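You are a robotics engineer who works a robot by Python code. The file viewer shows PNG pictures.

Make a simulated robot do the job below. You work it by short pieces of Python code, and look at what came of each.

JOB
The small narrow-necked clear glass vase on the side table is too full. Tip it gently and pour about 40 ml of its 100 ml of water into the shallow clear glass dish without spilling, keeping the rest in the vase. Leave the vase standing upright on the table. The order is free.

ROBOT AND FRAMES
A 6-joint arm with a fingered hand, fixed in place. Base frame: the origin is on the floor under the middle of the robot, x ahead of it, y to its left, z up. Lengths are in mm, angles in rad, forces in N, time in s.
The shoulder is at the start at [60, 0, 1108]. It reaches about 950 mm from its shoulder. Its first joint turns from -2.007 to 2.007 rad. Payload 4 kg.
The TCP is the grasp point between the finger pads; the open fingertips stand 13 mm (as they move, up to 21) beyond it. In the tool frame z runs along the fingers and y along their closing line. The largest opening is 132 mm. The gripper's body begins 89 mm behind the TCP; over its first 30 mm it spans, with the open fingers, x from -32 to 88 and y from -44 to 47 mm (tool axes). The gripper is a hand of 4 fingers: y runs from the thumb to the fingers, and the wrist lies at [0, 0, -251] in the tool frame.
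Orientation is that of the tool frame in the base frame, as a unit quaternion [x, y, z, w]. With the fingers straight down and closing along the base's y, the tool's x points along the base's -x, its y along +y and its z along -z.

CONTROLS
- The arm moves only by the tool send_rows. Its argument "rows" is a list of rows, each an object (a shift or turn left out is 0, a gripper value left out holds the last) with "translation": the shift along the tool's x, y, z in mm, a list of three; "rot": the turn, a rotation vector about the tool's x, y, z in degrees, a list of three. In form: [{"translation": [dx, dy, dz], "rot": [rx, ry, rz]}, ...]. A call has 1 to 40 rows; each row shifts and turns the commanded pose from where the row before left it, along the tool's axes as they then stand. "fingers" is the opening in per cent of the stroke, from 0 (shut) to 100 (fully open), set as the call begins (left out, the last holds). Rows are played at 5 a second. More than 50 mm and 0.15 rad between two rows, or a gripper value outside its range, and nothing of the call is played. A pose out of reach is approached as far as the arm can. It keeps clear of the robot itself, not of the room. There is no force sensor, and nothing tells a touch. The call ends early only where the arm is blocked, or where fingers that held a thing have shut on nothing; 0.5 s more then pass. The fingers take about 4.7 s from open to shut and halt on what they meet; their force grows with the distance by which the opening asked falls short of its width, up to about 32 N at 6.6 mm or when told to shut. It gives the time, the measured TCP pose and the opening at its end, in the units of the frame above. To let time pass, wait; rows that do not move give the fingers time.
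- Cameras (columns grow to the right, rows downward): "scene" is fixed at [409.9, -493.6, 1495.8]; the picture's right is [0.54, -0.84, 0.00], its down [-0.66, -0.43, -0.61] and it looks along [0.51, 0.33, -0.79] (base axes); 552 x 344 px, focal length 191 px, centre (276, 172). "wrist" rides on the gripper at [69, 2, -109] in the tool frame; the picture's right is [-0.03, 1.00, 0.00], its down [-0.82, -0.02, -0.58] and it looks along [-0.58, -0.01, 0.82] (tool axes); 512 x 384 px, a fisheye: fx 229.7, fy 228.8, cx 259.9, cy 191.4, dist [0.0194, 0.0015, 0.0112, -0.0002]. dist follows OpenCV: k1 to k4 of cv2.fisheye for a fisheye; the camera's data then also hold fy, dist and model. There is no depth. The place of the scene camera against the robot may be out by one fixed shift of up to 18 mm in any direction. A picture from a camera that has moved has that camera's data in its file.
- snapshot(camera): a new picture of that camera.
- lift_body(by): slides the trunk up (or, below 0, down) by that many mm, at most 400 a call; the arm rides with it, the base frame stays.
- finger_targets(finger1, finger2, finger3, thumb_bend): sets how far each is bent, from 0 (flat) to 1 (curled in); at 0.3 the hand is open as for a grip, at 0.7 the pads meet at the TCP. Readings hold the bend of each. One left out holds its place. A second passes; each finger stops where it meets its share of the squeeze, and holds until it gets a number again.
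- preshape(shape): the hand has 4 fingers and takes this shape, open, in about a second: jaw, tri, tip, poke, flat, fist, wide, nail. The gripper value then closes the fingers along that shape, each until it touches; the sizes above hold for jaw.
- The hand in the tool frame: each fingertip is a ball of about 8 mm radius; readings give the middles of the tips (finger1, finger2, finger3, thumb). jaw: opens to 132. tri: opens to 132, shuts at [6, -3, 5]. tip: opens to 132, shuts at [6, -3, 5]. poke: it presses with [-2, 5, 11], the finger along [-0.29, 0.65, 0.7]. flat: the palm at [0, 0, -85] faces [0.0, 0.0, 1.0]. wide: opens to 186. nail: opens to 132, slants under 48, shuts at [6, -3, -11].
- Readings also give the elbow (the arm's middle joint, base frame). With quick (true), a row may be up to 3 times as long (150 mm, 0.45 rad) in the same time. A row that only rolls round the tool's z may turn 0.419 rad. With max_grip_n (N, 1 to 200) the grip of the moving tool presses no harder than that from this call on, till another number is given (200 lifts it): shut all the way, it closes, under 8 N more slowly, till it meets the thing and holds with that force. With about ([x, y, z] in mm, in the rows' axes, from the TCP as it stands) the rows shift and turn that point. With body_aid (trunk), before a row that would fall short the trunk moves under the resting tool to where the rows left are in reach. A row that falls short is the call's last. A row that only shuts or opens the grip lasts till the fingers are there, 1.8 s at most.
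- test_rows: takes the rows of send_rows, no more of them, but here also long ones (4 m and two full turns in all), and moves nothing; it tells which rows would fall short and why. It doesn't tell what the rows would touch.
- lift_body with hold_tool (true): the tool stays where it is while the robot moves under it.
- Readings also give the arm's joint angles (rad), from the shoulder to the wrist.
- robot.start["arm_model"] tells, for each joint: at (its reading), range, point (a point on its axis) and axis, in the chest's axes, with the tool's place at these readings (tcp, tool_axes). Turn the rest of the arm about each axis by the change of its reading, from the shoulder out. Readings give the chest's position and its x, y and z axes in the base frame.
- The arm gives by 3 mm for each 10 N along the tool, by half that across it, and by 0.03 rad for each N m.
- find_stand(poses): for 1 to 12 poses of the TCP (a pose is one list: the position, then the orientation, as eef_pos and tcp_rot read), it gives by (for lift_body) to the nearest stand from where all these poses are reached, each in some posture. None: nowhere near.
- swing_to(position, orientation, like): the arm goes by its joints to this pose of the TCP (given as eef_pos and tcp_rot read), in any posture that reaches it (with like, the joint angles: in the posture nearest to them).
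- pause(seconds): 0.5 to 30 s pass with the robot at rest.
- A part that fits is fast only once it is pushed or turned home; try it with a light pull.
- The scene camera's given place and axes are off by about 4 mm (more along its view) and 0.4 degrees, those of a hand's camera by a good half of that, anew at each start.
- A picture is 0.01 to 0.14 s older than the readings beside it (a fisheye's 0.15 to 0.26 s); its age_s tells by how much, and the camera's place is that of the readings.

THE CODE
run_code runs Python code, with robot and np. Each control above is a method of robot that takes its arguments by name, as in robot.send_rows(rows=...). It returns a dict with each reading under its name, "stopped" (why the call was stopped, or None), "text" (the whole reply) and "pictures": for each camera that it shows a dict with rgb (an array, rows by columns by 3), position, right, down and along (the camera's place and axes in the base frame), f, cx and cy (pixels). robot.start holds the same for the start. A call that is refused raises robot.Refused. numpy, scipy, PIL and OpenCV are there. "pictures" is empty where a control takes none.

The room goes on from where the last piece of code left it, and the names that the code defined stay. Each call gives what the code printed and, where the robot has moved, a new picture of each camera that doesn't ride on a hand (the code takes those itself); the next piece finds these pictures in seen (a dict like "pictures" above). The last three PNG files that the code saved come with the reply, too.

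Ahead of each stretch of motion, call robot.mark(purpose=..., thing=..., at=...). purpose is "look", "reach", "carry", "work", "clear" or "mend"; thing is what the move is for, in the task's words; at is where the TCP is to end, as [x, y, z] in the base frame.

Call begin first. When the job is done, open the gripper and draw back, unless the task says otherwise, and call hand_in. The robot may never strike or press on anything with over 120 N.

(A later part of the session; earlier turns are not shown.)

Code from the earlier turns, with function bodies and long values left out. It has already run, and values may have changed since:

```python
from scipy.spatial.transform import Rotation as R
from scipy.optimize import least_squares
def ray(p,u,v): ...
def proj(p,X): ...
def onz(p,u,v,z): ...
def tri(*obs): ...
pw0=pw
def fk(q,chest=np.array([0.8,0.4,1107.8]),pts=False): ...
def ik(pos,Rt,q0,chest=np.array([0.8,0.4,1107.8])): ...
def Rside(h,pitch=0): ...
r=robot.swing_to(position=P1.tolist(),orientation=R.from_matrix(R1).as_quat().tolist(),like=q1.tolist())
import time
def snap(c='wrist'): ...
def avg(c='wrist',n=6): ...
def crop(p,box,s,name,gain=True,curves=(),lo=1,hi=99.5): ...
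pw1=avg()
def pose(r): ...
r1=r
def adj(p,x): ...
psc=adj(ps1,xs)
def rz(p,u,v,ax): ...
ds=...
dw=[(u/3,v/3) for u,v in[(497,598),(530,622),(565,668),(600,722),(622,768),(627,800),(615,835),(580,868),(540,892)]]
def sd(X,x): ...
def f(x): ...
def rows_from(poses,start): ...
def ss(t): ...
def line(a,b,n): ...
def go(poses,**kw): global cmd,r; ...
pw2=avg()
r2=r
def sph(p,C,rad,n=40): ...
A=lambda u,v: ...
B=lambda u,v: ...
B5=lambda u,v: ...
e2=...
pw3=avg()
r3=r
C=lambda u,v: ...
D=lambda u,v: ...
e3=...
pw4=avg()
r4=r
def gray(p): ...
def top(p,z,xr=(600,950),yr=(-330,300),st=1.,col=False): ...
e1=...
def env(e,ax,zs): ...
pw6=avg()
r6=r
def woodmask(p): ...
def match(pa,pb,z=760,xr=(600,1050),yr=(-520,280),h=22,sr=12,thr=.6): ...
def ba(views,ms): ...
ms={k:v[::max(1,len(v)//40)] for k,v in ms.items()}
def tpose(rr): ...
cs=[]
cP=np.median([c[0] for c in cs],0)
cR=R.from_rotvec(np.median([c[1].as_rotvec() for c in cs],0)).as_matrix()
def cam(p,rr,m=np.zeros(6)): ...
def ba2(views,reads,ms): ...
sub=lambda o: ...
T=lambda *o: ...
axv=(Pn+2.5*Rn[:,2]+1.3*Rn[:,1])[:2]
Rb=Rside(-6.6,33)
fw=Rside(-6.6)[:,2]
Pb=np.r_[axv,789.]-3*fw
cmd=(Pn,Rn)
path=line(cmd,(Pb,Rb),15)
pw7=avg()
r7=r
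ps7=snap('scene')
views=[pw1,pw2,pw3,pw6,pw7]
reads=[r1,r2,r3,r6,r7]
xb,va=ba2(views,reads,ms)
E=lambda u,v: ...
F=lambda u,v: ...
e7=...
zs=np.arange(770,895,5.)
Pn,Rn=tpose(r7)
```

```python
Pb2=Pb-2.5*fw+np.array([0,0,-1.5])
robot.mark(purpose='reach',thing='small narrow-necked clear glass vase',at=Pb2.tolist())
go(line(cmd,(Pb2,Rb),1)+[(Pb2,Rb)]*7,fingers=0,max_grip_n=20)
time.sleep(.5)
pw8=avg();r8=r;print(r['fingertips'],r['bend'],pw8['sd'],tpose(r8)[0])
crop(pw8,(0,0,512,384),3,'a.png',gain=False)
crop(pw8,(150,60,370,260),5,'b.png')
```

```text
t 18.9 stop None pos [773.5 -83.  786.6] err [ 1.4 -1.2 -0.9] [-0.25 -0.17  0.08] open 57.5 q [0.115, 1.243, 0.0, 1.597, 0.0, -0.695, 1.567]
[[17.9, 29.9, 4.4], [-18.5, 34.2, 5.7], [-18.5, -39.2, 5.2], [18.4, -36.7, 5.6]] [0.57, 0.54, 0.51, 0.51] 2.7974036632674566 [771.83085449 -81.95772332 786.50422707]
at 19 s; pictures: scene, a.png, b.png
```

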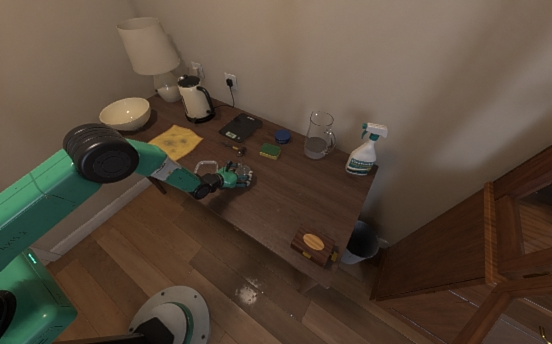

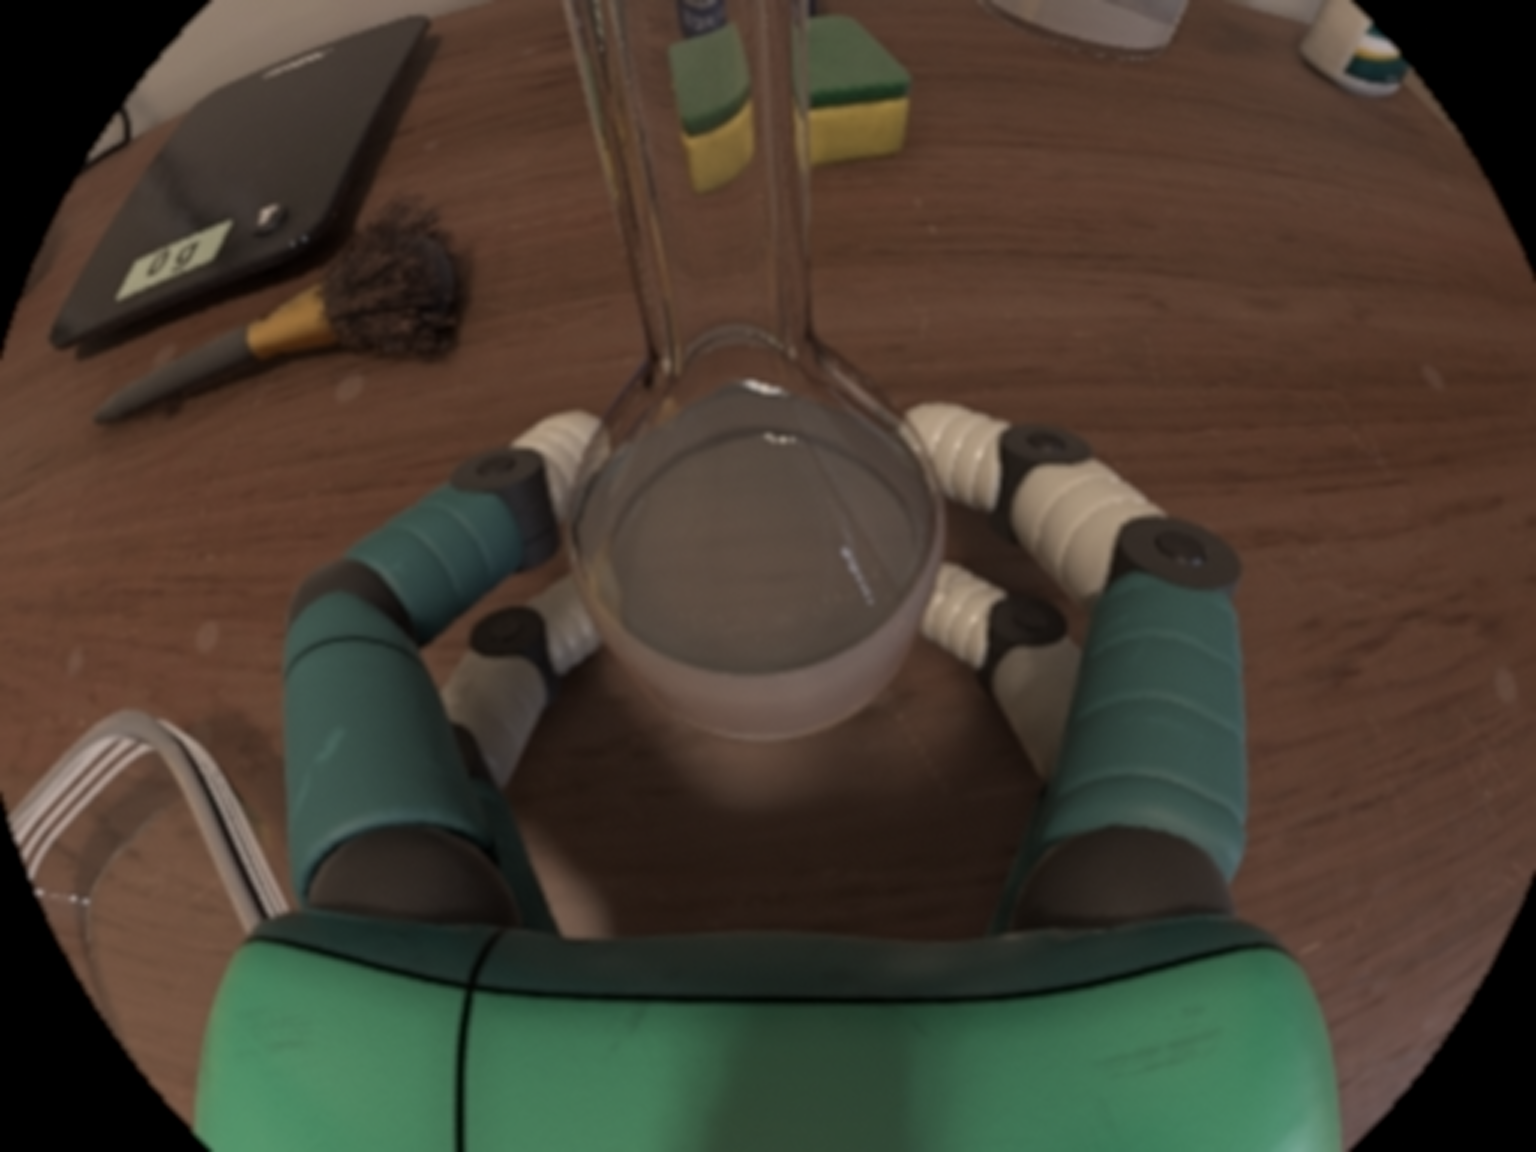

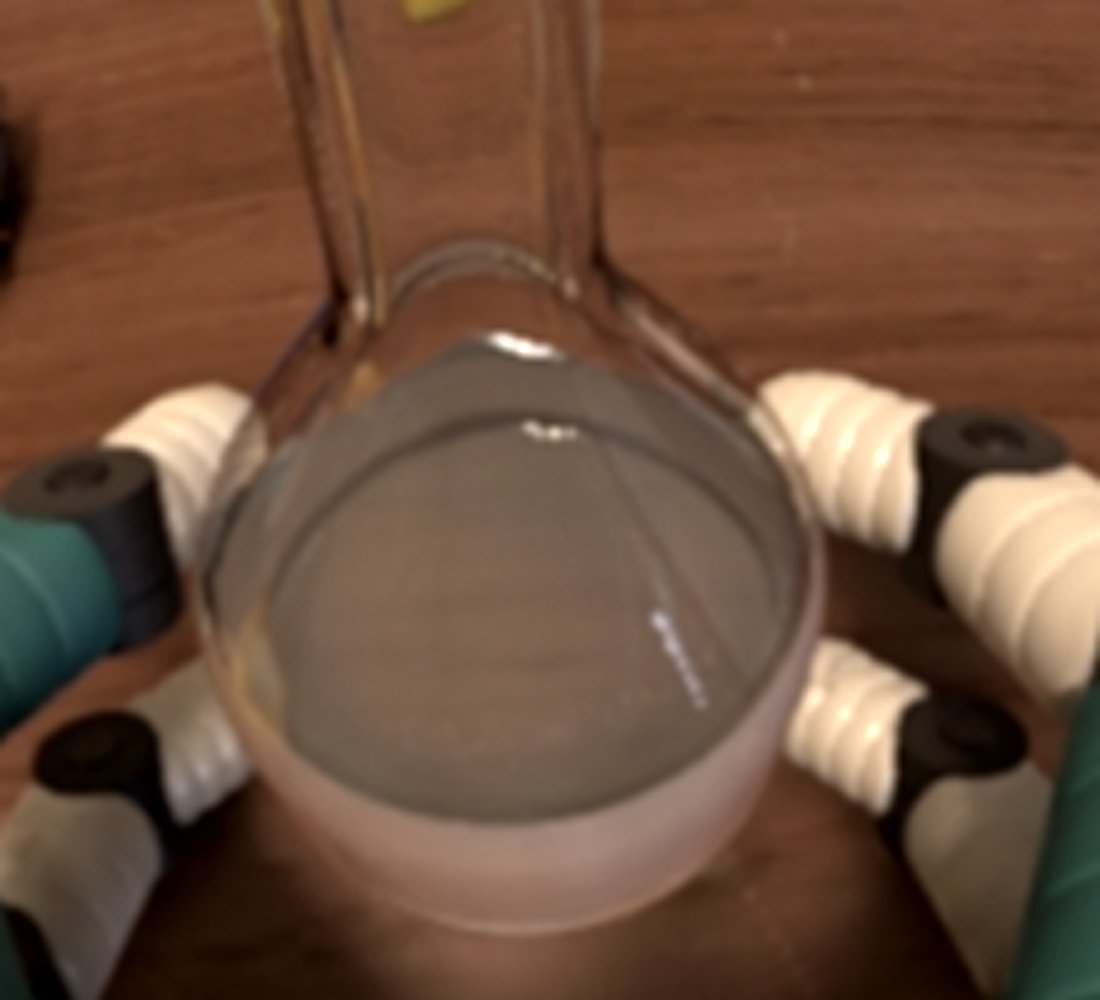

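```python
zt=758.
dobs=[(va[0],u,v) for u,v in dw]+[(va[1],u/3,v/3) for u,v in[(270,750),(215,772),(155,805),(125,840),(108,890),(104,950),(108,1000)]]+[(va[2],u/3,v/3) for u,v in[(70,945),(140,905),(200,877),(240,866),(275,880),(296,905)]]+[(va[4],u/3,v/3) for u,v in[(20,818),(70,765),(105,733),(135,722),(165,733)]]
def f(x): return np.r_[sd(np.array([onz(*o,x[6]) for o in dobs]),x),.5*sd(np.array([onz(psc,*u,x[6]) for u in ds])+[x[7],x[8],0],x),x[7:9]/6]
s=least_squares(f,[690,80,.55,75,50,25,780,0,0]);print(s.x.round(2),s.fun.round(1));dish=s.x
# outer profile
zs=np.arange(770,906,2.5);a_=np.array([775.8,-83.2])
En=np.array([env([(sub(a),sub(b)) for a,b in e],a_,zs) for e in(e2,e3,e7)]);En[2,zs>885]=np.nan
ro=np.nanmean(En,0)-.15
zo=np.r_[758,760,763,767,zs,907.5]-758;ro=np.r_[30,32.5,33.8,34.3,ro,11.9]
print(np.c_[zo,ro].round(1).tolist())
def inner(t):
    h=np.arange(0,149.51,.25);rr=np.interp(h,zo,ro)
    from scipy.ndimage import gaussian_filter1d as gf
    sl=np.gradient(gf(rr,8,mode='nearest'),h);return h,rr-t*np.sqrt(1+sl**2)
def vol(th,lev,t=2.3,hb=8.5):
    # lev: height of the water plane over the middle of the base
    h,ri=inner(t);m=h>=hb;h=h[m];ri=ri[m];th=np.radians(max(th,.01))
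    d=np.clip((lev-h*np.cos(th))/np.sin(th)/ri,-1,1)
    return (ri**2*(np.pi/2+np.arcsin(d)+d*np.sqrt(1-d*d))).sum()*.25/1000
def crest(th,t=2.3,liponly=False):
    h,ri=inner(t);z=h*np.cos(np.radians(th))-ri*np.sin(np.radians(th));return z[-1] if liponly else z[h>60].max()
for t in(1.8,2.3,2.8): print(t,[(l,round(vol(0,l,t),1)) for l in(28,30,40,42,44,46,150)])
for th in range(76,94): print(th,round(vol(th,crest(th)),1),round(vol(th,crest(th,liponly=True)),1))
```

```text
[676.59  71.02   0.57  72.06  52.85  33.95 787.28   0.88   2.22] [ 1.1 -0.2  1.2  0.3 -1.6 -0.5 -0.2 -0.8 -0.8 -0.9  1.4  1.6  0.5 -1.7
 -0.6 -1.6 -1.  -0.8 -1.2 -0.  -1.  -1.1  0.3  0.  -0.5 -0.6 -1.2  1.8
  1.4  1.  -1.1  0.1  2.2  1.8  2.5  2.6  1.   0.3 -0.5  1.5  2.   1.
  2.5  0.1  0.4]
[[0.0, 30.0], [2.0, 32.5], [5.0, 33.8], [9.0, 34.3], [12.0, 34.4], [14.5, 34.4], [17.0, 34.3], [19.5, 34.2], [22.0, 34.1], [24.5, 33.9], [27.0, 33.8], [29.5, 33.6], [32.0, 33.5], [34.5, 33.3], [37.0, 33.0], [39.5, 32.8], [42.0, 32.5], [44.5, 31.6], [47.0, 30.4], [49.5, 29.1], [52.0, 27.7], [54.5, 26.3], [57.0, 24.8], [59.5, 23.3], [62.0, 21.8], [64.5, 20.3], [67.0, 18.8], [69.5, 17.3], [72.0, 15.8], [74.5, 14.4], [77.0, 13.0], [79.5, 11.8], [82.0, 10.8], [84.5, 10.2], [87.0, 9.8], [89.5, 9.5], [92.0, 9.2], [94.5, 9.0], [97.0, 8.9], [99.5, 8.8], [102.0, 8.7], [104.5, 8.6], [107.0, 8.5], [109.5, 8.5], [112.0, 8.5], [114.5, 8.4], [117.0, 8.4], [119.5, 8.4], [122.0, 8.4], [124.5, 8.4], [127.0, 8.4], [129.5, 8.4], [132.0, 8.5], [134.5, 8.6], [137.0, 8.9], [139.5, 9.5], [142.0, 10.0], [144.5, 10.7], [147.0, 11.5], [149.5, 11.9]]
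1.8 [(28, np.float64(64.7)), (30, np.float64(71.0)), (40, np.float64(102.0)), (42, np.float64(107.9)), (44, np.float64(113.7)), (46, np.float64(119.1)), (150, np.float64(173.8))]
2.3 [(28, np.float64(62.7)), (30, np.float64(68.9)), (40, np.float64(98.8)), (42, np.float64(104.6)), (44, np.float64(110.1)), (46, np.float64(115.4)), (150, np.float64(166.2))]
2.8 [(28, np.float64(60.7)), (30, np.float64(66.7)), (40, np.float64(95.7)), (42, np.float64(101.3)), (44, np.float64(106.6)), (46, np.float64(111.7)), (150, np.float64(158.8))]
76 142.6 142.5
77 136.9 136.3
78 131.0 129.7
79 125.0 122.8
80 118.8 115.7
81 112.5 108.4
82 106.1 101.0
83 99.6 93.6
84 93.2 86.2
85 86.8 78.8
86 80.5 71.6
87 74.2 64.5
88 68.1 57.5
89 62.2 50.8
90 56.5 44.2
91 51.8 37.9
92 47.8 31.9
93 44.4 26.2
at 19 s; pictures: none, as the robot has not moved
```

```python
Pl=Pb2+np.array([-3,5,36.])
robot.mark(purpose='carry',thing='small narrow-necked clear glass vase',at=Pl.tolist())
go(line(cmd,(Pl,Rb),7))
time.sleep(1.)
pw9=avg();r9=r;print(r['fingertips'],r['bend'],pw9['sd'],tpose(r9)[0])
crop(pw9,(0,0,512,384),3,'a.png',gain=False)
crop(pw9,(150,60,370,260),5,'b.png')
crop(pw9,(150,0,370,100),5,'c.png')
```

```text
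t 20.9 stop None pos [769.7 -77.3 823.3] err [ 0.6 -0.5 -0.2] [-0.25 -0.17  0.08] open 57.5 q [0.105, 1.154, 0.0, 1.665, 0.016, -0.674, 1.559]
[[17.9, 29.9, 4.4], [-18.2, 33.6, 4.4], [-18.5, -39.2, 5.2], [18.4, -36.7, 5.6]] [0.57, 0.54, 0.51, 0.51] 2.612432334430298 [768.5917553  -76.93197327 822.69198493]
at 21 s; pictures: scene, a.png, b.png, c.png
```

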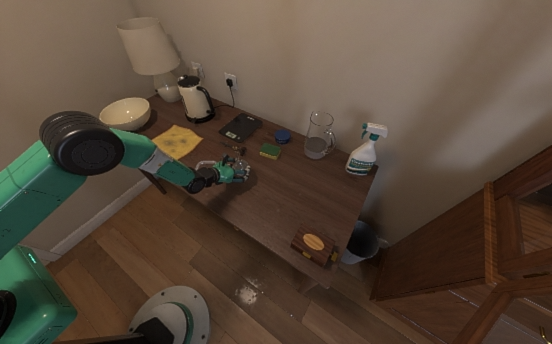

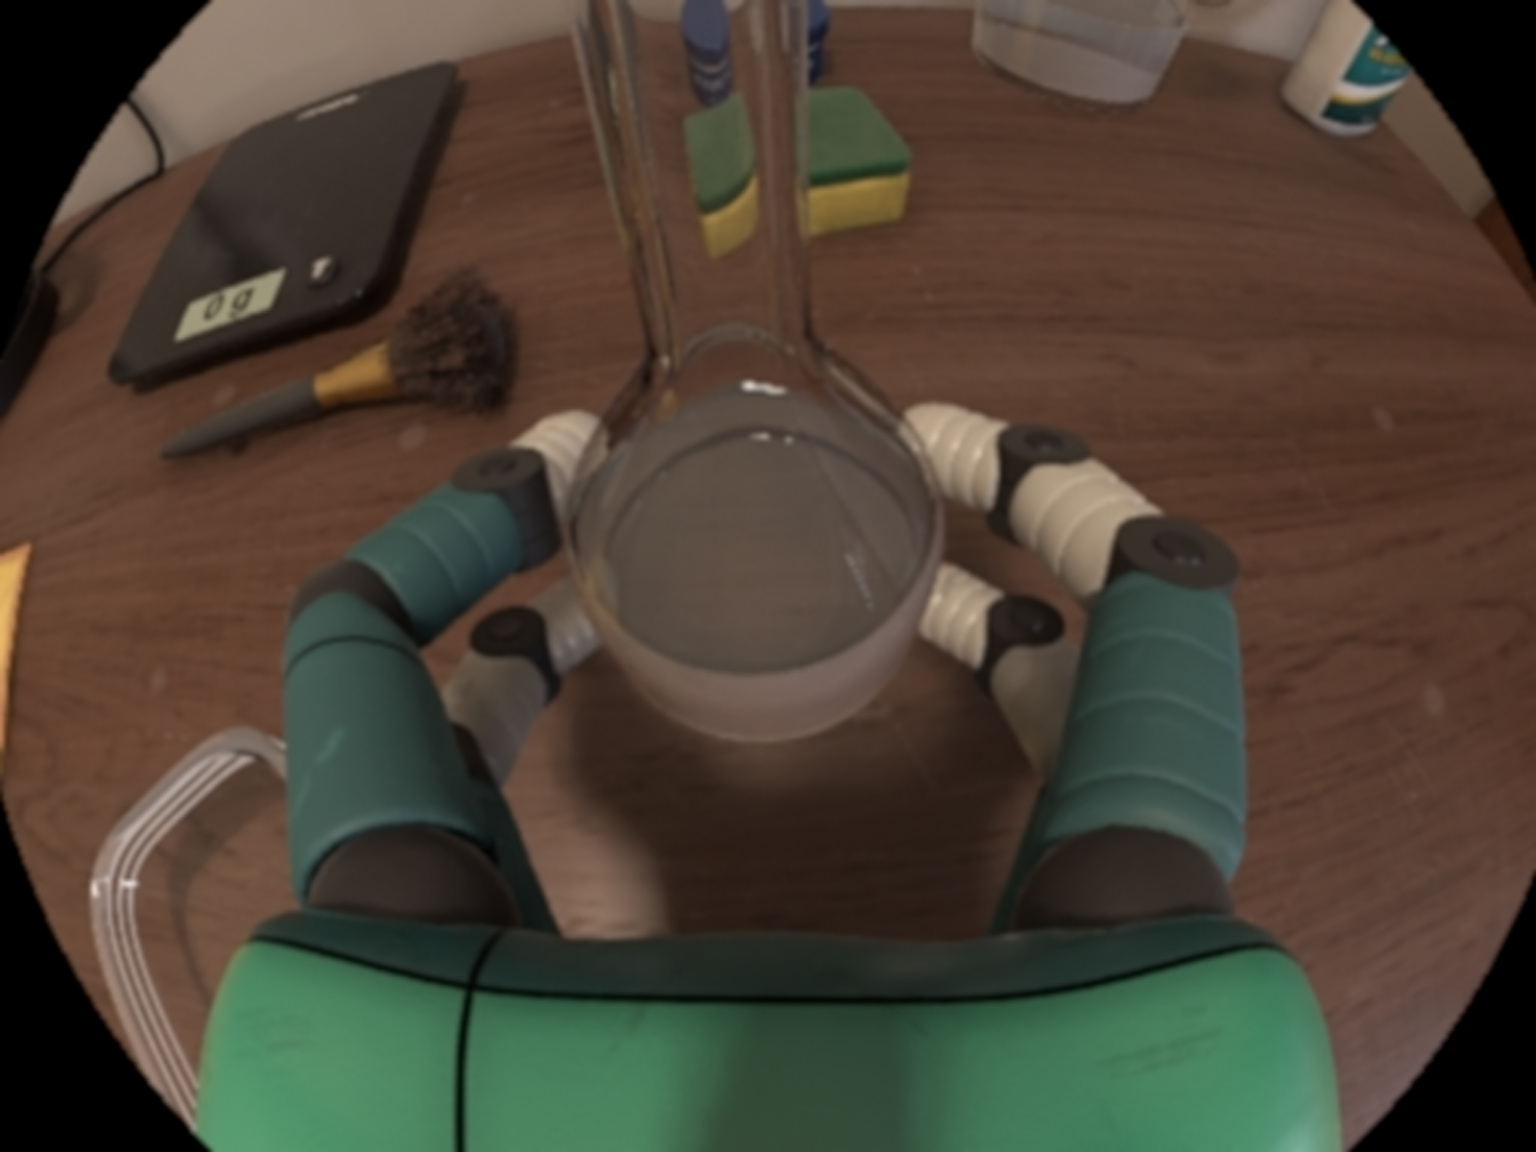

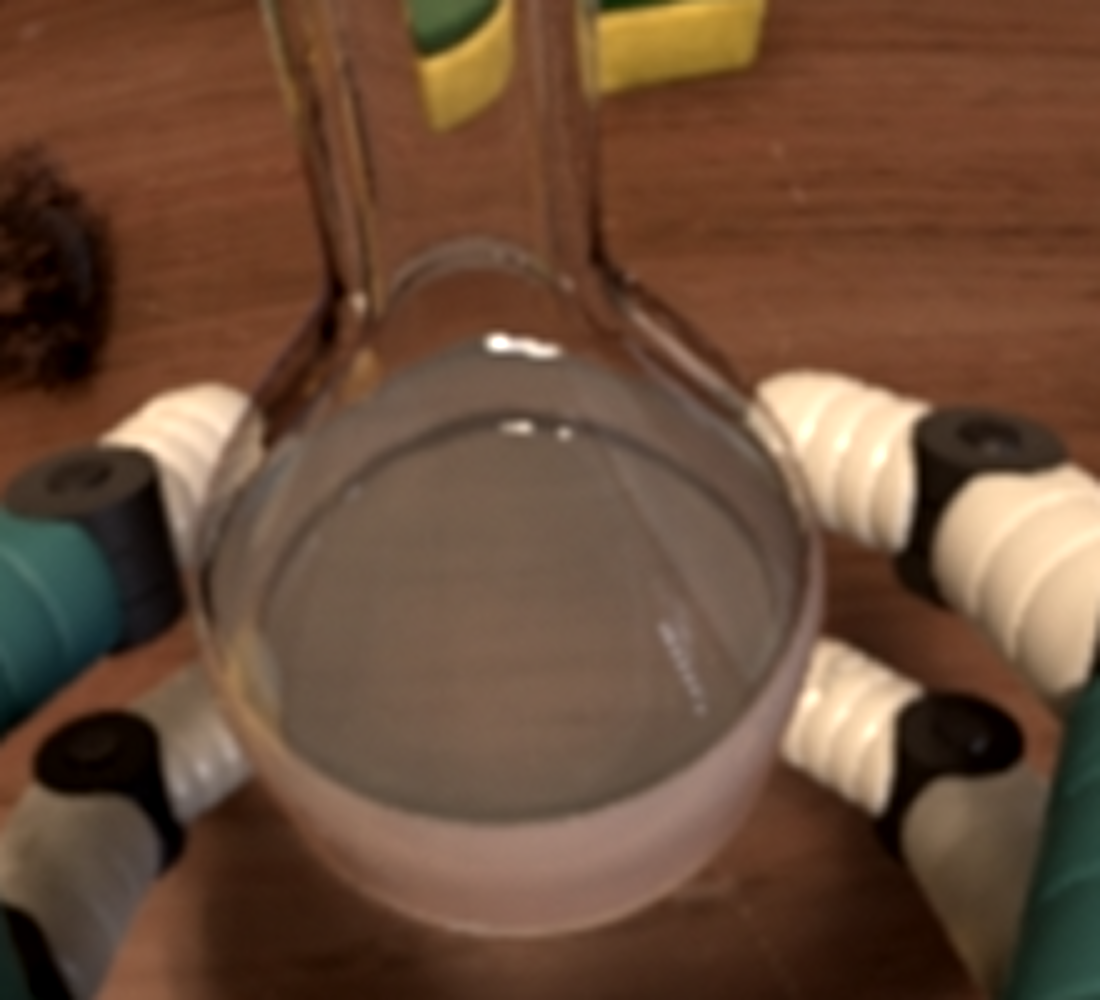

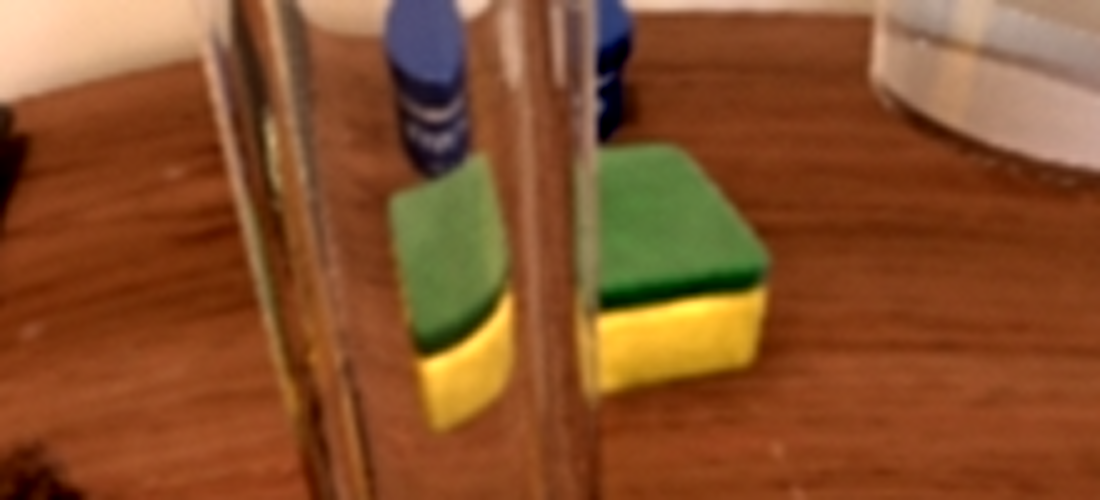

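```python
tc=dict(pw9);tc['position']=cP;tc['right'],tc['down'],tc['along']=cR.T   # camera in the tool frame
hh=np.arange(0,149.6,.5);rro=np.interp(hh,zo,ro)
Rv0=np.c_[[0,1,0],[np.sin(np.radians(33)),0,np.cos(np.radians(33))],[np.cos(np.radians(33)),0,-np.sin(np.radians(33))]]  # vase axes in tool: right, forward, up
def vpose(x): return Rv0@x[:3],Rv0@R.from_rotvec([x[3],x[4],0]).as_matrix()
def sil(x,uvs):
    b,M=vpose(x);out=[]
    for u,v in uvs:
        o,d=ray(tc,u,v);o=M.T@(o-b);d=M.T@d;X=o+np.outer((hh-o[2])/d[2],d);g=np.hypot(X[:,0],X[:,1])-rro;i=g.argmin();out.append(g[i]/np.linalg.norm(X[i]-o)*230)
    return np.array(out)
def fitv(uvs,z0):
    s=least_squares(lambda x:np.r_[sil(x,uvs),(x[2]-z0)/1.],[0,3,z0,0,0],x_scale=[1,1,1,.01,.01],diff_step=None);return s.x,s.fun
Eb=lambda L:[(150+u/5,60+v/5) for u,v in L];Ec=lambda L:[(150+u/5,v/5) for u,v in L]
uv7=[o[1:] for ab in e7 for o in ab]+Eb([(545,945),(400,900),(700,895)])
uv9=Eb([(258,0),(598,0),(284,100),(600,100),(307,200),(603,200),(268,370),(720,355),(207,490),(800,470),(190,590),(828,570),(220,710),(810,680),(280,820),(755,810),(400,915),(520,938),(640,905)])+Ec([(190,10),(596,10),(222,140),(596,120)])
for uv,rr,z0 in[(uv7,r7,-30.7),(uv9,r9,-28.6)]:
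    x,fu=fitv(uv,z0);b,M=vpose(x);P,Mt=tpose(rr);print(x[:3].round(1),np.degrees(x[3:]).round(2),'axis',(Mt@M[:,2]).round(4),'base',(P+Mt@b).round(1),fu.round(1))
x9=x;bV,MV=vpose(x9);lipT=bV+149.5*MV[:,2];print('lip in tool',lipT)
print('cmd vs fk',tpose(r9)[0]-cmd[0],np.degrees(R.from_matrix(tpose(r9)[1]@cmd[1].T).as_rotvec()))
```

```text
[ -0.6  -0.3 -31.7] [0.67 0.46] axis [-0.0137 -0.0013  0.9999] base [774.4 -82.1 757. ] [ 0.4  0.1 -0.4 -0.1 -0.4  0.4  0.6 -0.2 -0.4 -0.5  0.2 -0.9  0.2  0.
  0.1  0.3 -0.8 -0.3 -0.8 -0.1  0.6 -0.1  0.1 -1. ]
[ -4.   -0.3 -27.5] [0.76 0.  ] axis [-0.0142  0.0065  0.9999] base [768.8 -73.  795.2] [ 0.6  0.3  0.1  0.2 -0.2 -0.3  0.9  0.1 -0.  -0.3 -0.2  0.7 -0.8  0.4
  0.9  0.5  0.4 -0.  -0.8 -0.2 -0.  -0.1  0.1  1.1]
lip in tool [101.09199724  -4.01252944 -68.37384312]
cmd vs fk [-0.47611705 -0.08843889 -0.80801507] [-0.28582546 -0.06159065  0.08207215]
at 21 s; pictures: none, as the robot has not moved
```

```python
xv=x9.copy();xv[3]-=np.radians(.5);bV,MV=vpose(xv);lipT=bV+149.5*MV[:,2]
def Rpour(th,phi=120,psi=25):
    h=np.radians(phi-90+psi);U=np.c_[[np.sin(h),-np.cos(h),0],[np.cos(h),np.sin(h),0],[0,0,1]];ph=np.radians(phi)
    return R.from_rotvec(np.radians(th)*np.array([-np.sin(ph),np.cos(ph),0])).as_matrix()@U@MV.T
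sp=[([x,s*y,z],rad) for x in(-18,18) for s in(-1,1) for y,z,rad in[(44,5,9),(50,-19,13),(52,-52,16),(40,-70,16),(27,-87,19)]]
sp+=[([x,y,z],0) for x in(-35,0,35) for y in(-50,50) for z in(-85,-110,-138)]+[([x,y,z],0) for x in(50,88) for y in(-25,25) for z in(-89,-135)]+[([0,0,z],55) for z in(-160,-200,-251)]
def clear(P,M):
    X=np.array([P+M@np.array(c) for c,_ in sp]);rad=np.array([q for _,q in sp])
    t=np.linspace(0,2*np.pi,24);V=np.concatenate([np.c_[q*np.cos(t),q*np.sin(t),np.full(24,h)] for h,q in zip(zo,ro)]);V=(V@MV.T+bV)@M.T+P
    def c(X,rad): return min((X[:,2]-rad-zt).min(),(np.hypot(np.maximum(sd(X,dish),0),np.maximum(X[:,2]-dish[6],0))-rad).min())
    return round(c(X,rad),1),round(c(V,0),1)
tilt=lambda M,MVv=None:np.degrees(np.arccos((M@(MV if MVv is None else MVv))[2,2]))
dirp=np.array([np.cos(np.radians(120)),np.sin(np.radians(120))])
Pp=np.r_[dish[:2]-11*dirp-(Rpour(86)@lipT)[:2],824.];print(Pp)
q=np.array(r['joint angles'])
path=line(cmd,(Pp,Rpour(74)),22)
for P,M in path[1::2]+[(Pp,Rpour(t)) for t in(80,85,90,95)]:
    q,e=ik(P,M,q);print(round(tilt(M),1),(P+M@lipT).round(),clear(P,M),q.round(2),round(e,2))
print(robot.test_rows(rows=rows_from(path,cmd))['text'])
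```

```text
[744.88719792 -43.10108042 824.        ]
1.8 [768. -68. 945.] (np.float64(37.3), np.float64(37.0)) [ 0.1   1.15  0.    1.67  0.01 -0.68  1.53] 0.0
6.8 [766. -56. 944.] (np.float64(33.7), np.float64(34.3)) [ 0.1   1.15  0.    1.68  0.01 -0.7   1.43] 0.0
14.1 [761. -37. 941.] (np.float64(28.6), np.float64(30.7)) [ 0.1   1.15  0.    1.7   0.01 -0.73  1.28] 0.0
23.2 [754. -16. 934.] (np.float64(23.1), np.float64(27.1)) [ 0.1   1.15  0.    1.71 -0.01 -0.76  1.1 ] 0.0
33.2 [744.   6. 924.] (np.float64(18.2), np.float64(24.2)) [ 0.1   1.15  0.    1.73 -0.02 -0.79  0.9 ] 0.0
43.4 [732.  26. 910.] (np.float64(14.7), np.float64(22.3)) [ 0.09  1.15  0.    1.75 -0.04 -0.81  0.69] 0.0
53.0 [718.  41. 894.] (np.float64(13.1), np.float64(21.7)) [ 0.1   1.15  0.    1.76 -0.07 -0.83  0.49] 0.0
61.5 [705.  50. 879.] (np.float64(13.2), np.float64(22.1)) [ 0.1   1.15  0.    1.78 -0.09 -0.85  0.31] 0.0
68.1 [694.  56. 866.] (np.float64(14.3), np.float64(22.9)) [ 0.1   1.15  0.    1.79 -0.11 -0.85  0.17] 0.0
72.4 [687.  58. 857.] (np.float64(15.5), np.float64(23.7)) [ 0.1   1.15  0.    1.79 -0.12 -0.86  0.07] 0.0
74.0 [684.  58. 854.] (np.float64(16.1), np.float64(24.0)) [ 0.1   1.15  0.    1.79 -0.12 -0.86  0.04] 0.0
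80.0 [683.  60. 842.] (np.float64(14.0), np.float64(25.4)) [ 0.08  1.17  0.    1.8  -0.04 -0.94 -0.09] 0.0
85.0 [682.  61. 831.] (np.float64(12.4), np.float64(26.8)) [ 0.06  1.19  0.    1.81  0.02 -1.02 -0.18] 0.0
90.0 [682.  62. 821.] (np.float64(10.2), np.float64(21.4)) [ 0.04  1.22  0.    1.81  0.06 -1.09 -0.26] 0.0
95.0 [682.  61. 810.] (np.float64(8.2), np.float64(10.8)) [ 0.03  1.25  0.    1.8   0.1  -1.17 -0.33] 0.0
every row is in reach
fingertips at the last pose, as now bent (base frame): [[763.0, -26.0, 849.0], [765.0, -62.0, 852.0], [730.0, -61.0, 787.0], [731.0, -24.0, 790.0]]
at 21 s; pictures: scene
```

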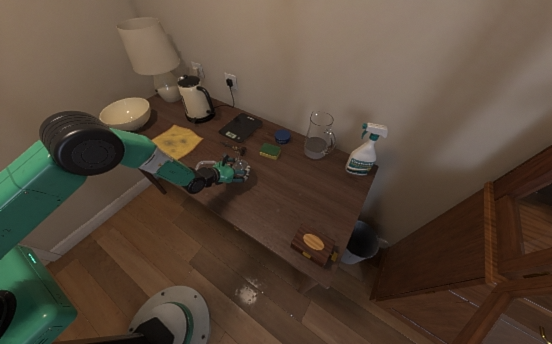

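```python
Pp[2]=826
path=line(cmd,(Pp,Rpour(74)),32)
robot.mark(purpose='work',thing='small narrow-necked clear glass vase, tipped over the shallow clear glass dish',at=Pp.tolist())
go(path)
time.sleep(1.)
def look(tag):
    global last
    p=avg(n=4);s_=snap('scene');last=(p,r,s_);log[tag]=last
    print(r['fingertips'],'tilt',round(tilt(tpose(r)[1]),2),'sd',p['sd'],'chest',r['chest position'])
    crop(p,(0,0,512,384),3,'a.png',gain=False);crop(p,(150,0,370,260),5,'b.png');crop(s_,(180,135,270,205),12,'c.png')
log={}
look(74)
```

```text
t 27.6 stop None pos [745.8 -42.8 825.2] err [ 0.9  0.3 -0.8] [ 0.36  0.15 -0.29] open 57.3 q [0.096, 1.143, 0.0, 1.791, -0.115, -0.85, 0.04]
[[17.9, 29.9, 4.4], [-18.2, 33.6, 4.4], [-18.5, -39.2, 5.2], [18.4, -37.9, 4.9]] tilt 73.79 sd 3.931831978518179 chest [1.0, 0.3, 1107.8]
at 28 s; pictures: scene, a.png, b.png, c.png
```

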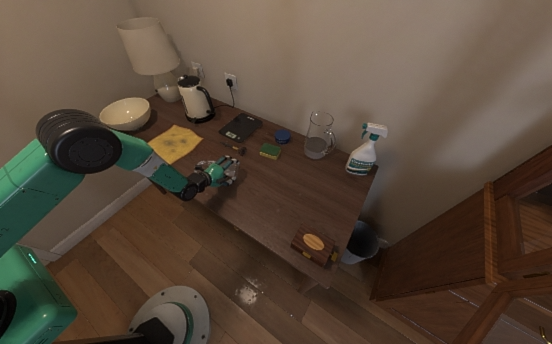

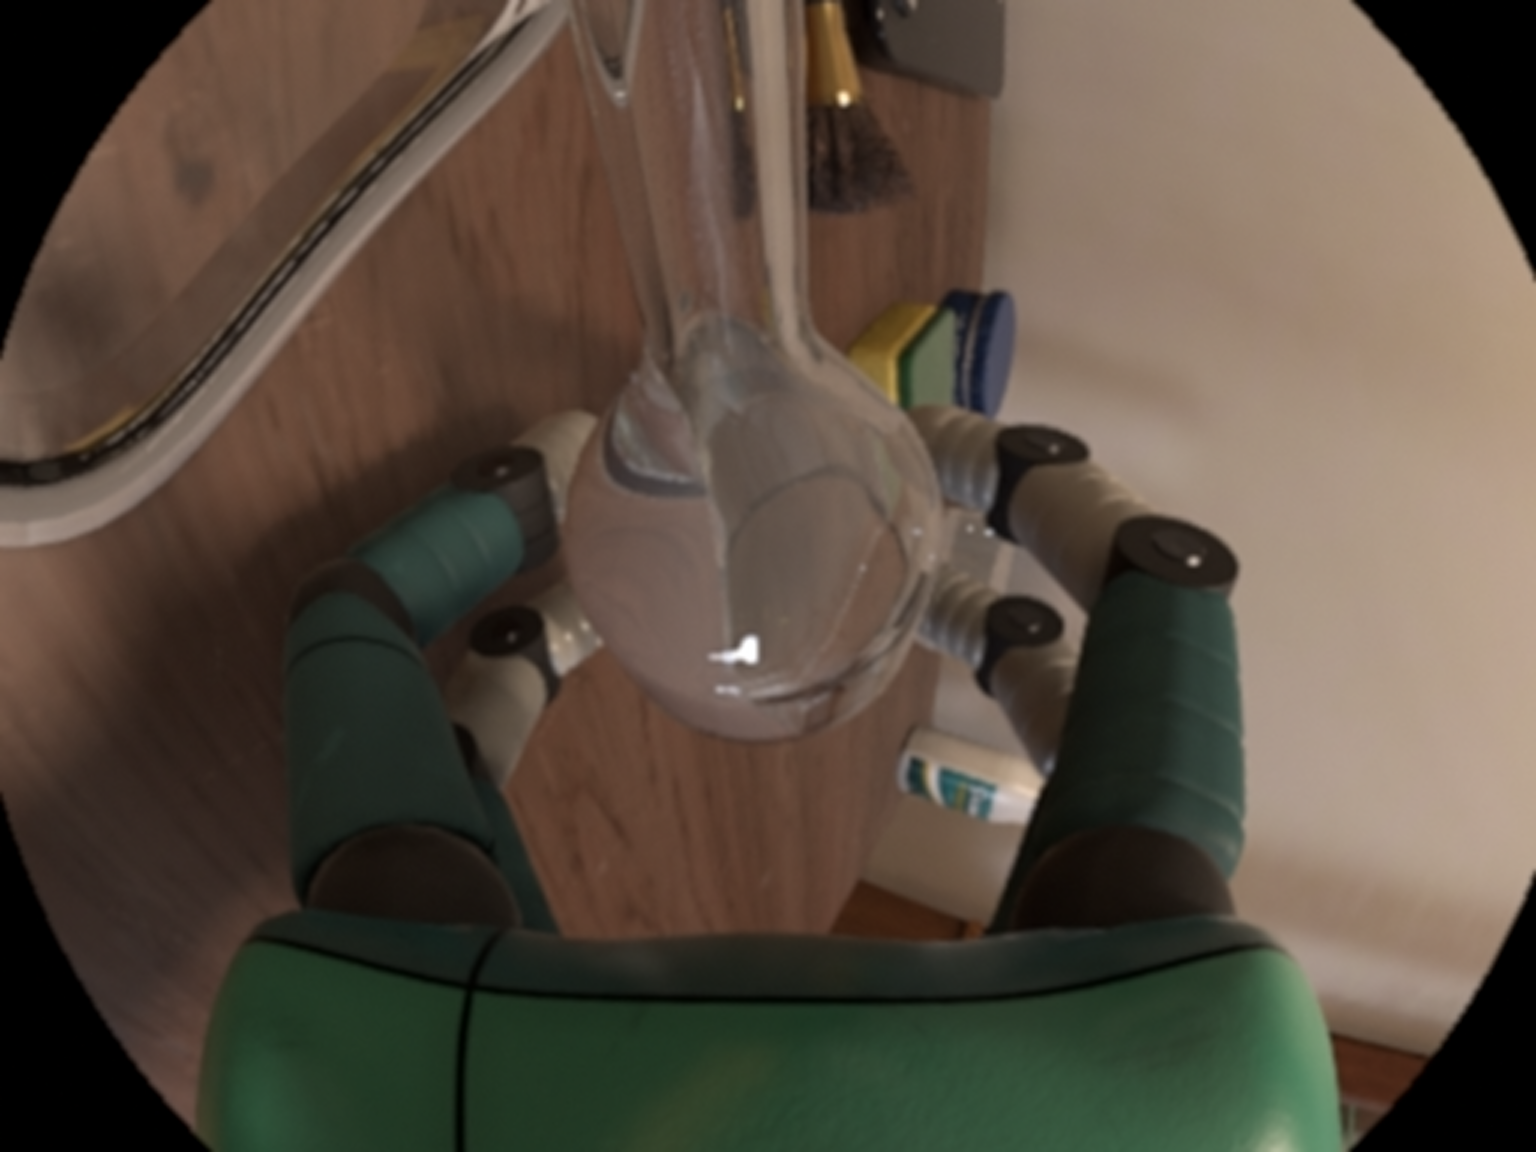

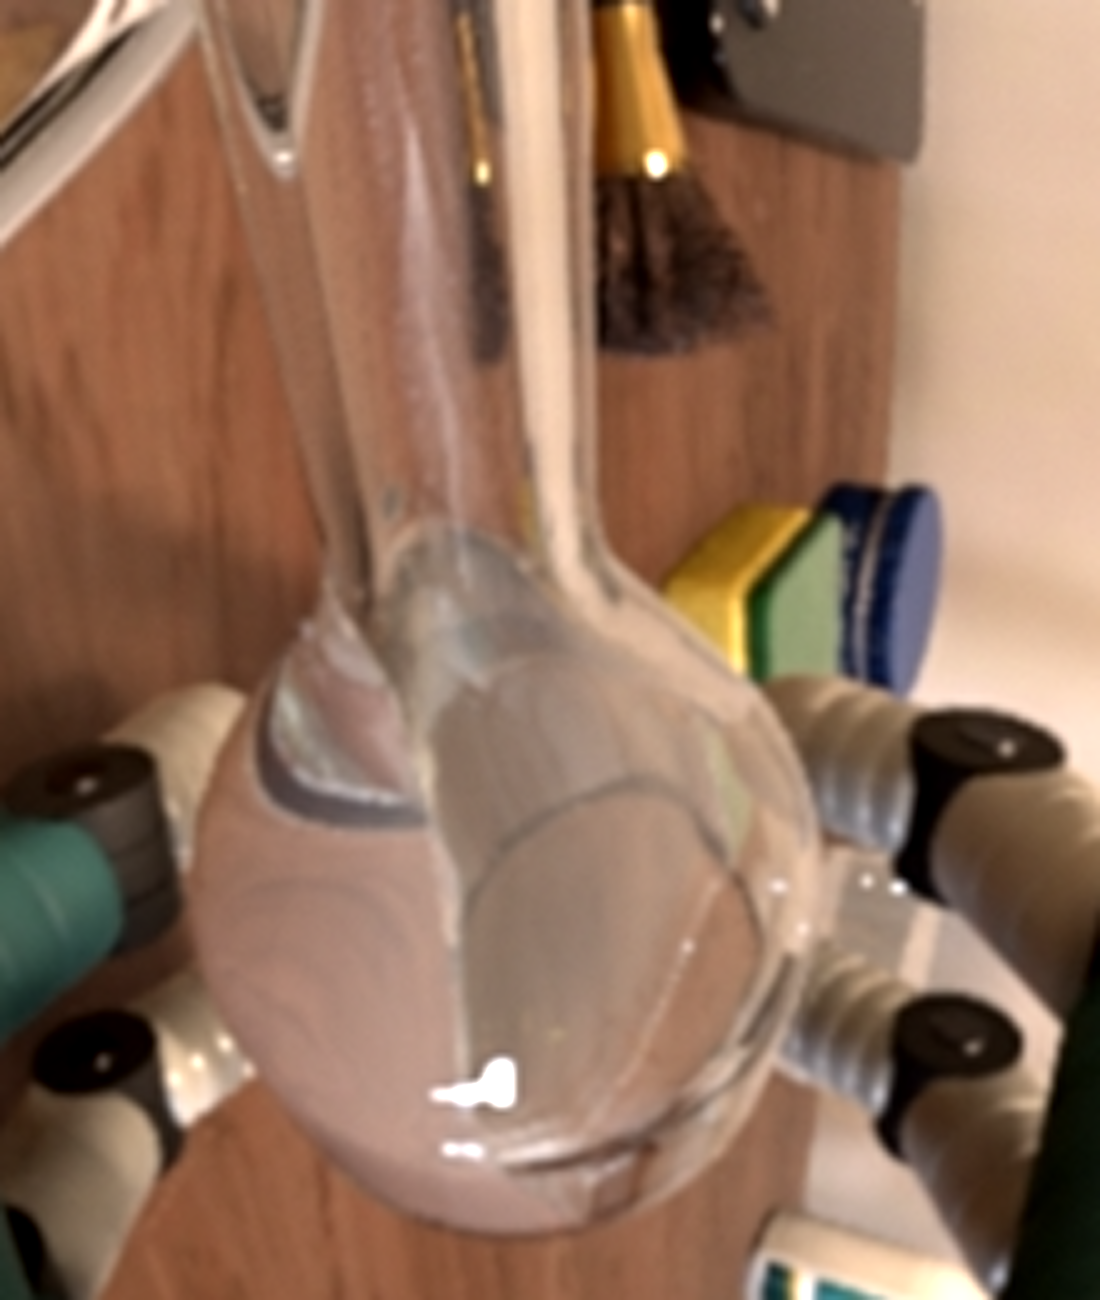

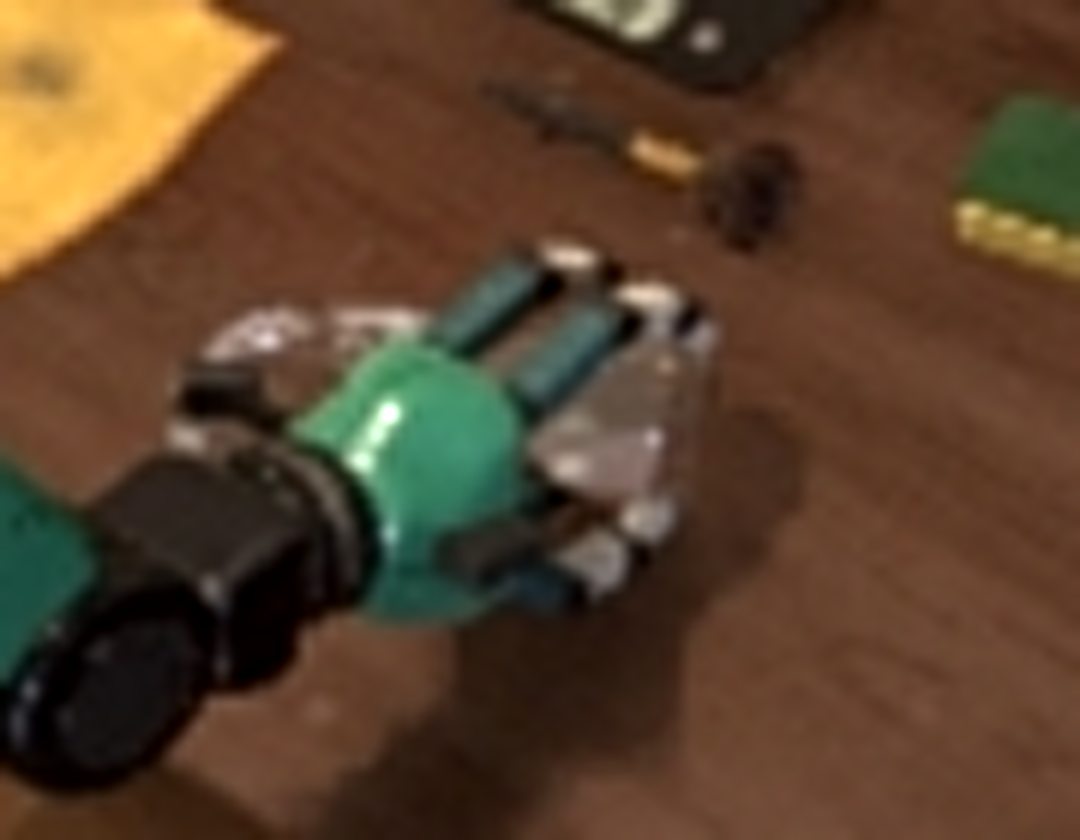

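```python
from scipy.ndimage import gaussian_filter1d as gf
hi_,ri_=inner(2.3);ros=gf(np.interp(hi_,zo,ro),3,mode='nearest');dro=np.gradient(gf(ros,6,mode='nearest'),hi_)
def hit(o,d,rr):
    t=np.arange(0,220,.05);X=o+np.outer(t,d);g=np.hypot(X[:,0],X[:,1])-np.interp(X[:,2],hi_,rr,left=0,right=0);i=np.nonzero(g<0)[0]
    return X[i[0]] if len(i) else None
def wpt(u,v,x=None,n=1.5):
    b,M=vpose(x9 if x is None else x);o,d=ray(tc,u,v);o=M.T@(o-b);d=M.T@d
    X=hit(o,d,ros)
    if X is None:return None
    N=np.r_[X[:2]/np.hypot(*X[:2]),-np.interp(X[2],hi_,dro)];N/=np.linalg.norm(N);c=-N@d
    d2=d/n+(c/n-np.sqrt(1-(1-c*c)/n**2))*N
    return hit(X,d2,ri_)
def est(uvs,rr,x=None):
    b,M=vpose(x9 if x is None else x);up=(tpose(rr)[1]@M)[2];th=np.degrees(np.arccos(up[2]));out=[]
    for u,v in uvs:
        X=wpt(u,v,x)
        if X is not None: out.append((round(X[2]),round(float(X@up),2),round(float(vol(th,X@up)),1)))
    print('th',round(th,2),'crest',round(crest(th),2),'lip',round(crest(th,liponly=True),2),out)
from scipy.optimize import brentq
def wline(V,rr,x=None):
    b,M=vpose(x9 if x is None else x);up=(tpose(rr)[1]@M)[2];th=np.degrees(np.arccos(up[2]));lev=brentq(lambda l:vol(th,l)-V,-40,150)
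    a0=np.arctan2(up[1],up[0]);c=(lev-hi_*up[2])/np.hypot(*up[:2])/ri_;m=(np.abs(c)<1)&(hi_>8.5)
    X=np.concatenate([np.c_[ri_[m]*np.cos(a0+s*np.arccos(c[m])),ri_[m]*np.sin(a0+s*np.arccos(c[m])),hi_[m]] for s in(1,-1)])[::6]
    return proj(tc,X@M.T+b)
est(Ec([(385,670),(412,740),(432,830),(448,900),(461,980),(465,1040)]),r)
est(Eb([(517,826),(400,805),(640,790)]),r9)
p=last[0]
t=np.linspace(0,2*np.pi,300);dd=np.c_[np.cos(t),np.sin(t)]
rim=np.array([np.r_[dish[:2]+d*brentq(lambda k:sd(np.array([dish[:2]+d*k]),dish)[0],0,200),dish[6]] for d in dd])
crop(p,(0,0,370,260),4,'a.png',curves=[(wline(V,r),c) for V,c in[(100,(0,255,0)),(80,(255,255,0)),(60,(255,0,0))]]+[(proj(cam(p,r),rim),(0,0,255))])
```

```text
th 73.58 crest 33.07 lip 33.07 [(85, 22.6, 121.0), (79, 22.74, 121.5), (73, 22.93, 122.2), (67, 23.3, 123.6), (61, 23.4, 123.9), (55, 23.07, 122.7)]
th 0.89 crest 149.33 lip 149.33 [(47, 46.11, 115.7), (48, 47.09, 118.1), (47, 46.58, 116.8)]
at 28 s; pictures: a.png
```

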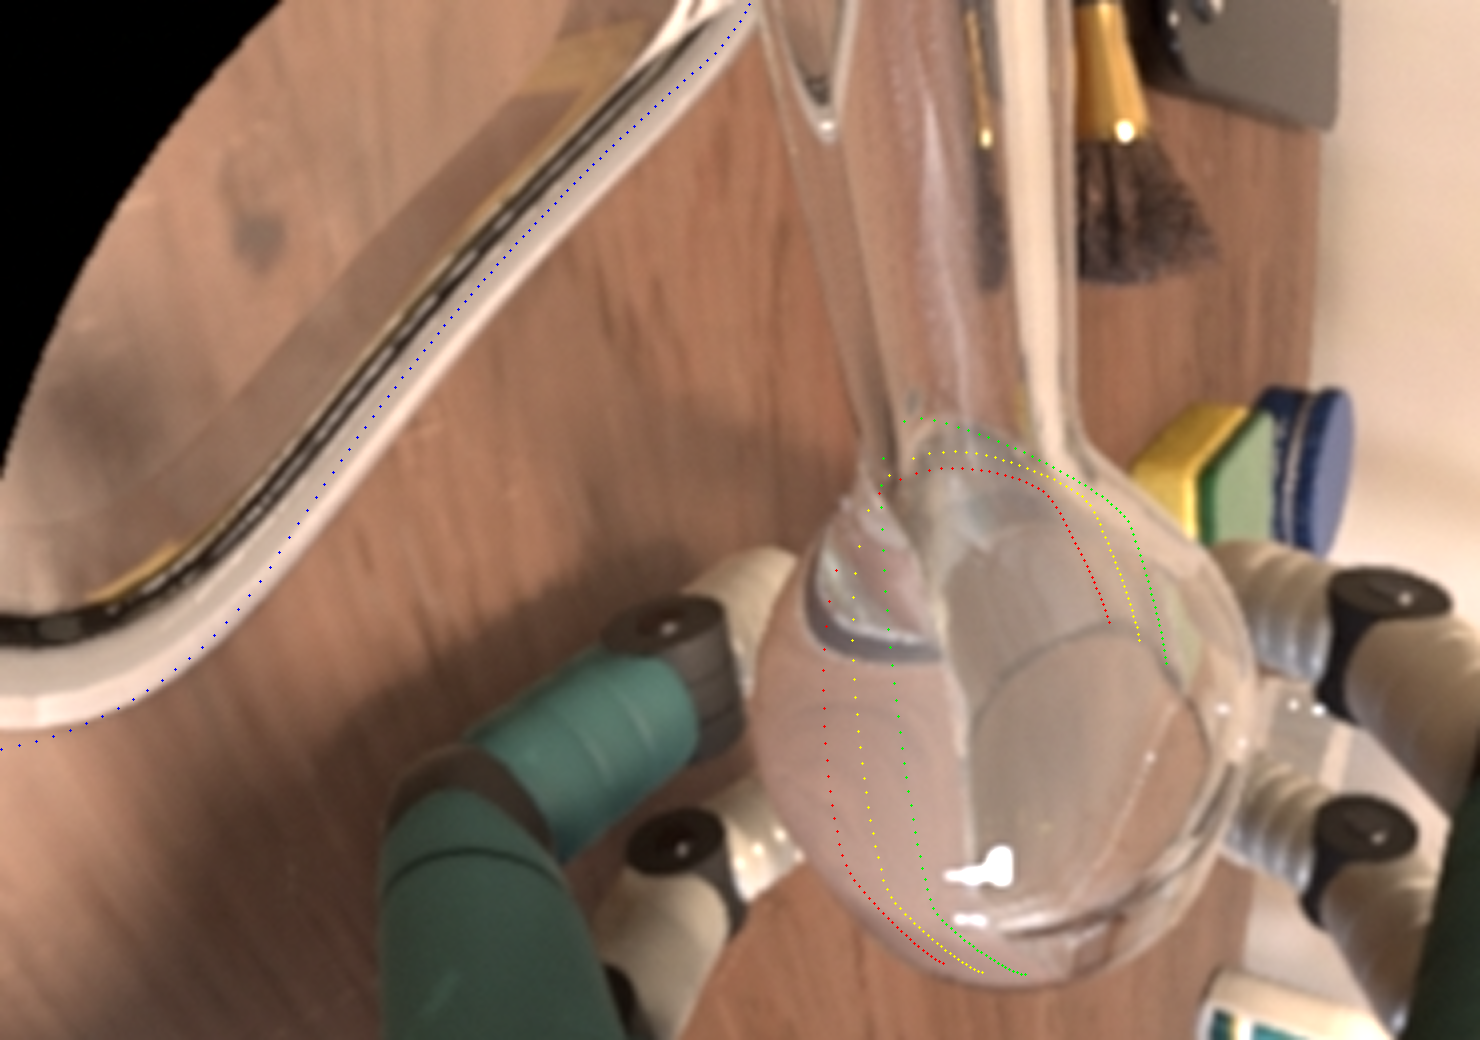

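```python
vol0=vol;crest0=crest
def setm(t,hb):
    global hi_,ri_,vol,crest
    hi_,ri_=inner(t)
    vol=lambda th,lev:vol0(th,lev,t,hb)
    crest=lambda th,liponly=False:crest0(th,t,liponly)
u74=Ec([(412,740),(432,830),(448,900),(461,980),(465,1040)]);r74=r
for t,hb in[(2.3,13),(2.8,12),(3.3,10),(3.3,11.5),(3.8,9),(3.8,11),(4.5,8)]:
    setm(t,hb);print(t,hb,'cap',round(vol(0,150)));est(u74,r74);est(Eb([(517,826)]),r9)
    print('   ',[(th,round(vol(th,crest(th))),round(vol(th,crest(th,True)))) for th in range(78,92,1)])
crop(pw7,(190,0,310,150),8,'a.png');crop(pw9,(180,100,330,255),7,'b.png')
```

```text
2.3 13 cap 152
th 73.58 crest 33.07 lip 33.07 [(79, 22.74, 108.8), (73, 22.93, 109.4), (67, 23.3, 110.7), (61, 23.4, 111.0), (55, 23.07, 109.9)]
th 0.89 crest 149.33 lip 149.33 [(47, 46.11, 101.1)]
    [(78, 118, 117), (79, 113, 111), (80, 107, 104), (81, 102, 98), (82, 96, 91), (83, 90, 84), (84, 84, 77), (85, 78, 71), (86, 73, 64), (87, 67, 58), (88, 61, 52), (89, 56, 46), (90, 51, 40), (91, 47, 34)]
2.8 12 cap 148
th 73.58 crest 33.55 lip 33.55 [(79, 22.49, 107.0), (72, 22.66, 107.6), (67, 23.03, 108.9), (60, 23.13, 109.2), (55, 22.8, 108.1)]
th 0.89 crest 149.34 lip 149.34 [(46, 45.61, 99.8)]
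    [(78, 119, 117), (79, 113, 111), (80, 108, 105), (81, 102, 98), (82, 96, 92), (83, 90, 85), (84, 85, 78), (85, 79, 72), (86, 73, 65), (87, 67, 58), (88, 62, 52), (89, 57, 46), (90, 51, 40), (91, 47, 34)]
3.3 10 cap 147
th 73.58 crest 34.04 lip 34.04 [(78, 22.24, 108.0), (72, 22.4, 108.5), (66, 22.77, 109.7), (60, 22.87, 110.1), (55, 22.54, 109.0)]
th 0.89 crest 149.35 lip 149.35 [(46, 45.15, 101.5)]
    [(78, 121, 120), (79, 116, 114), (80, 110, 108), (81, 105, 101), (82, 99, 94), (83, 93, 87), (84, 87, 81), (85, 81, 74), (86, 75, 67), (87, 70, 60), (88, 64, 54), (89, 58, 48), (90, 53, 42), (91, 49, 36)]
3.3 11.5 cap 143
th 73.58 crest 34.04 lip 34.04 [(78, 22.24, 104.0), (72, 22.4, 104.5), (66, 22.77, 105.7), (60, 22.87, 106.0), (55, 22.54, 104.9)]
th 0.89 crest 149.35 lip 149.35 [(46, 45.15, 96.9)]
    [(78, 117, 116), (79, 112, 110), (80, 107, 104), (81, 101, 98), (82, 96, 91), (83, 90, 84), (84, 84, 78), (85, 78, 71), (86, 73, 65), (87, 67, 58), (88, 62, 52), (89, 56, 46), (90, 51, 40), (91, 47, 34)]
3.8 9 cap 143
th 73.58 crest 34.52 lip 34.52 [(78, 21.99, 106.1), (71, 22.13, 106.6), (66, 22.5, 107.8), (59, 22.6, 108.1), (54, 22.25, 107.0)]
th 0.89 crest 149.36 lip 149.36 [(45, 44.68, 100.0)]
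    [(78, 121, 120), (79, 116, 114), (80, 111, 108), (81, 105, 101), (82, 99, 95), (83, 93, 88), (84, 88, 81), (85, 82, 74), (86, 76, 68), (87, 70, 61), (88, 64, 55), (89, 59, 48), (90, 53, 42), (91, 49, 36)]
3.8 11 cap 137
th 73.58 crest 34.52 lip 34.52 [(78, 21.99, 101.0), (71, 22.13, 101.4), (66, 22.5, 102.6), (59, 22.6, 102.9), (54, 22.25, 101.8)]
th 0.89 crest 149.36 lip 149.36 [(45, 44.68, 94.1)]
    [(78, 116, 115), (79, 111, 109), (80, 106, 103), (81, 100, 97), (82, 95, 90), (83, 89, 84), (84, 84, 77), (85, 78, 71), (86, 72, 65), (87, 67, 58), (88, 61, 52), (89, 56, 46), (90, 51, 40), (91, 47, 34)]
4.5 8 cap 137
th 73.58 crest 35.19 lip 35.19 [(77, 21.61, 102.4), (71, 21.75, 102.9), (65, 22.13, 104.1), (59, 22.21, 104.3), (53, 21.89, 103.3)]
th 0.89 crest 149.37 lip 149.37 [(44, 44.05, 96.7)]
    [(78, 119, 118), (79, 115, 113), (80, 110, 107), (81, 104, 101), (82, 99, 94), (83, 93, 88), (84, 87, 81), (85, 82, 74), (86, 76, 68), (87, 70, 61), (88, 64, 55), (89, 59, 48), (90, 53, 42), (91, 49, 36)]
at 28 s; pictures: a.png, b.png
```

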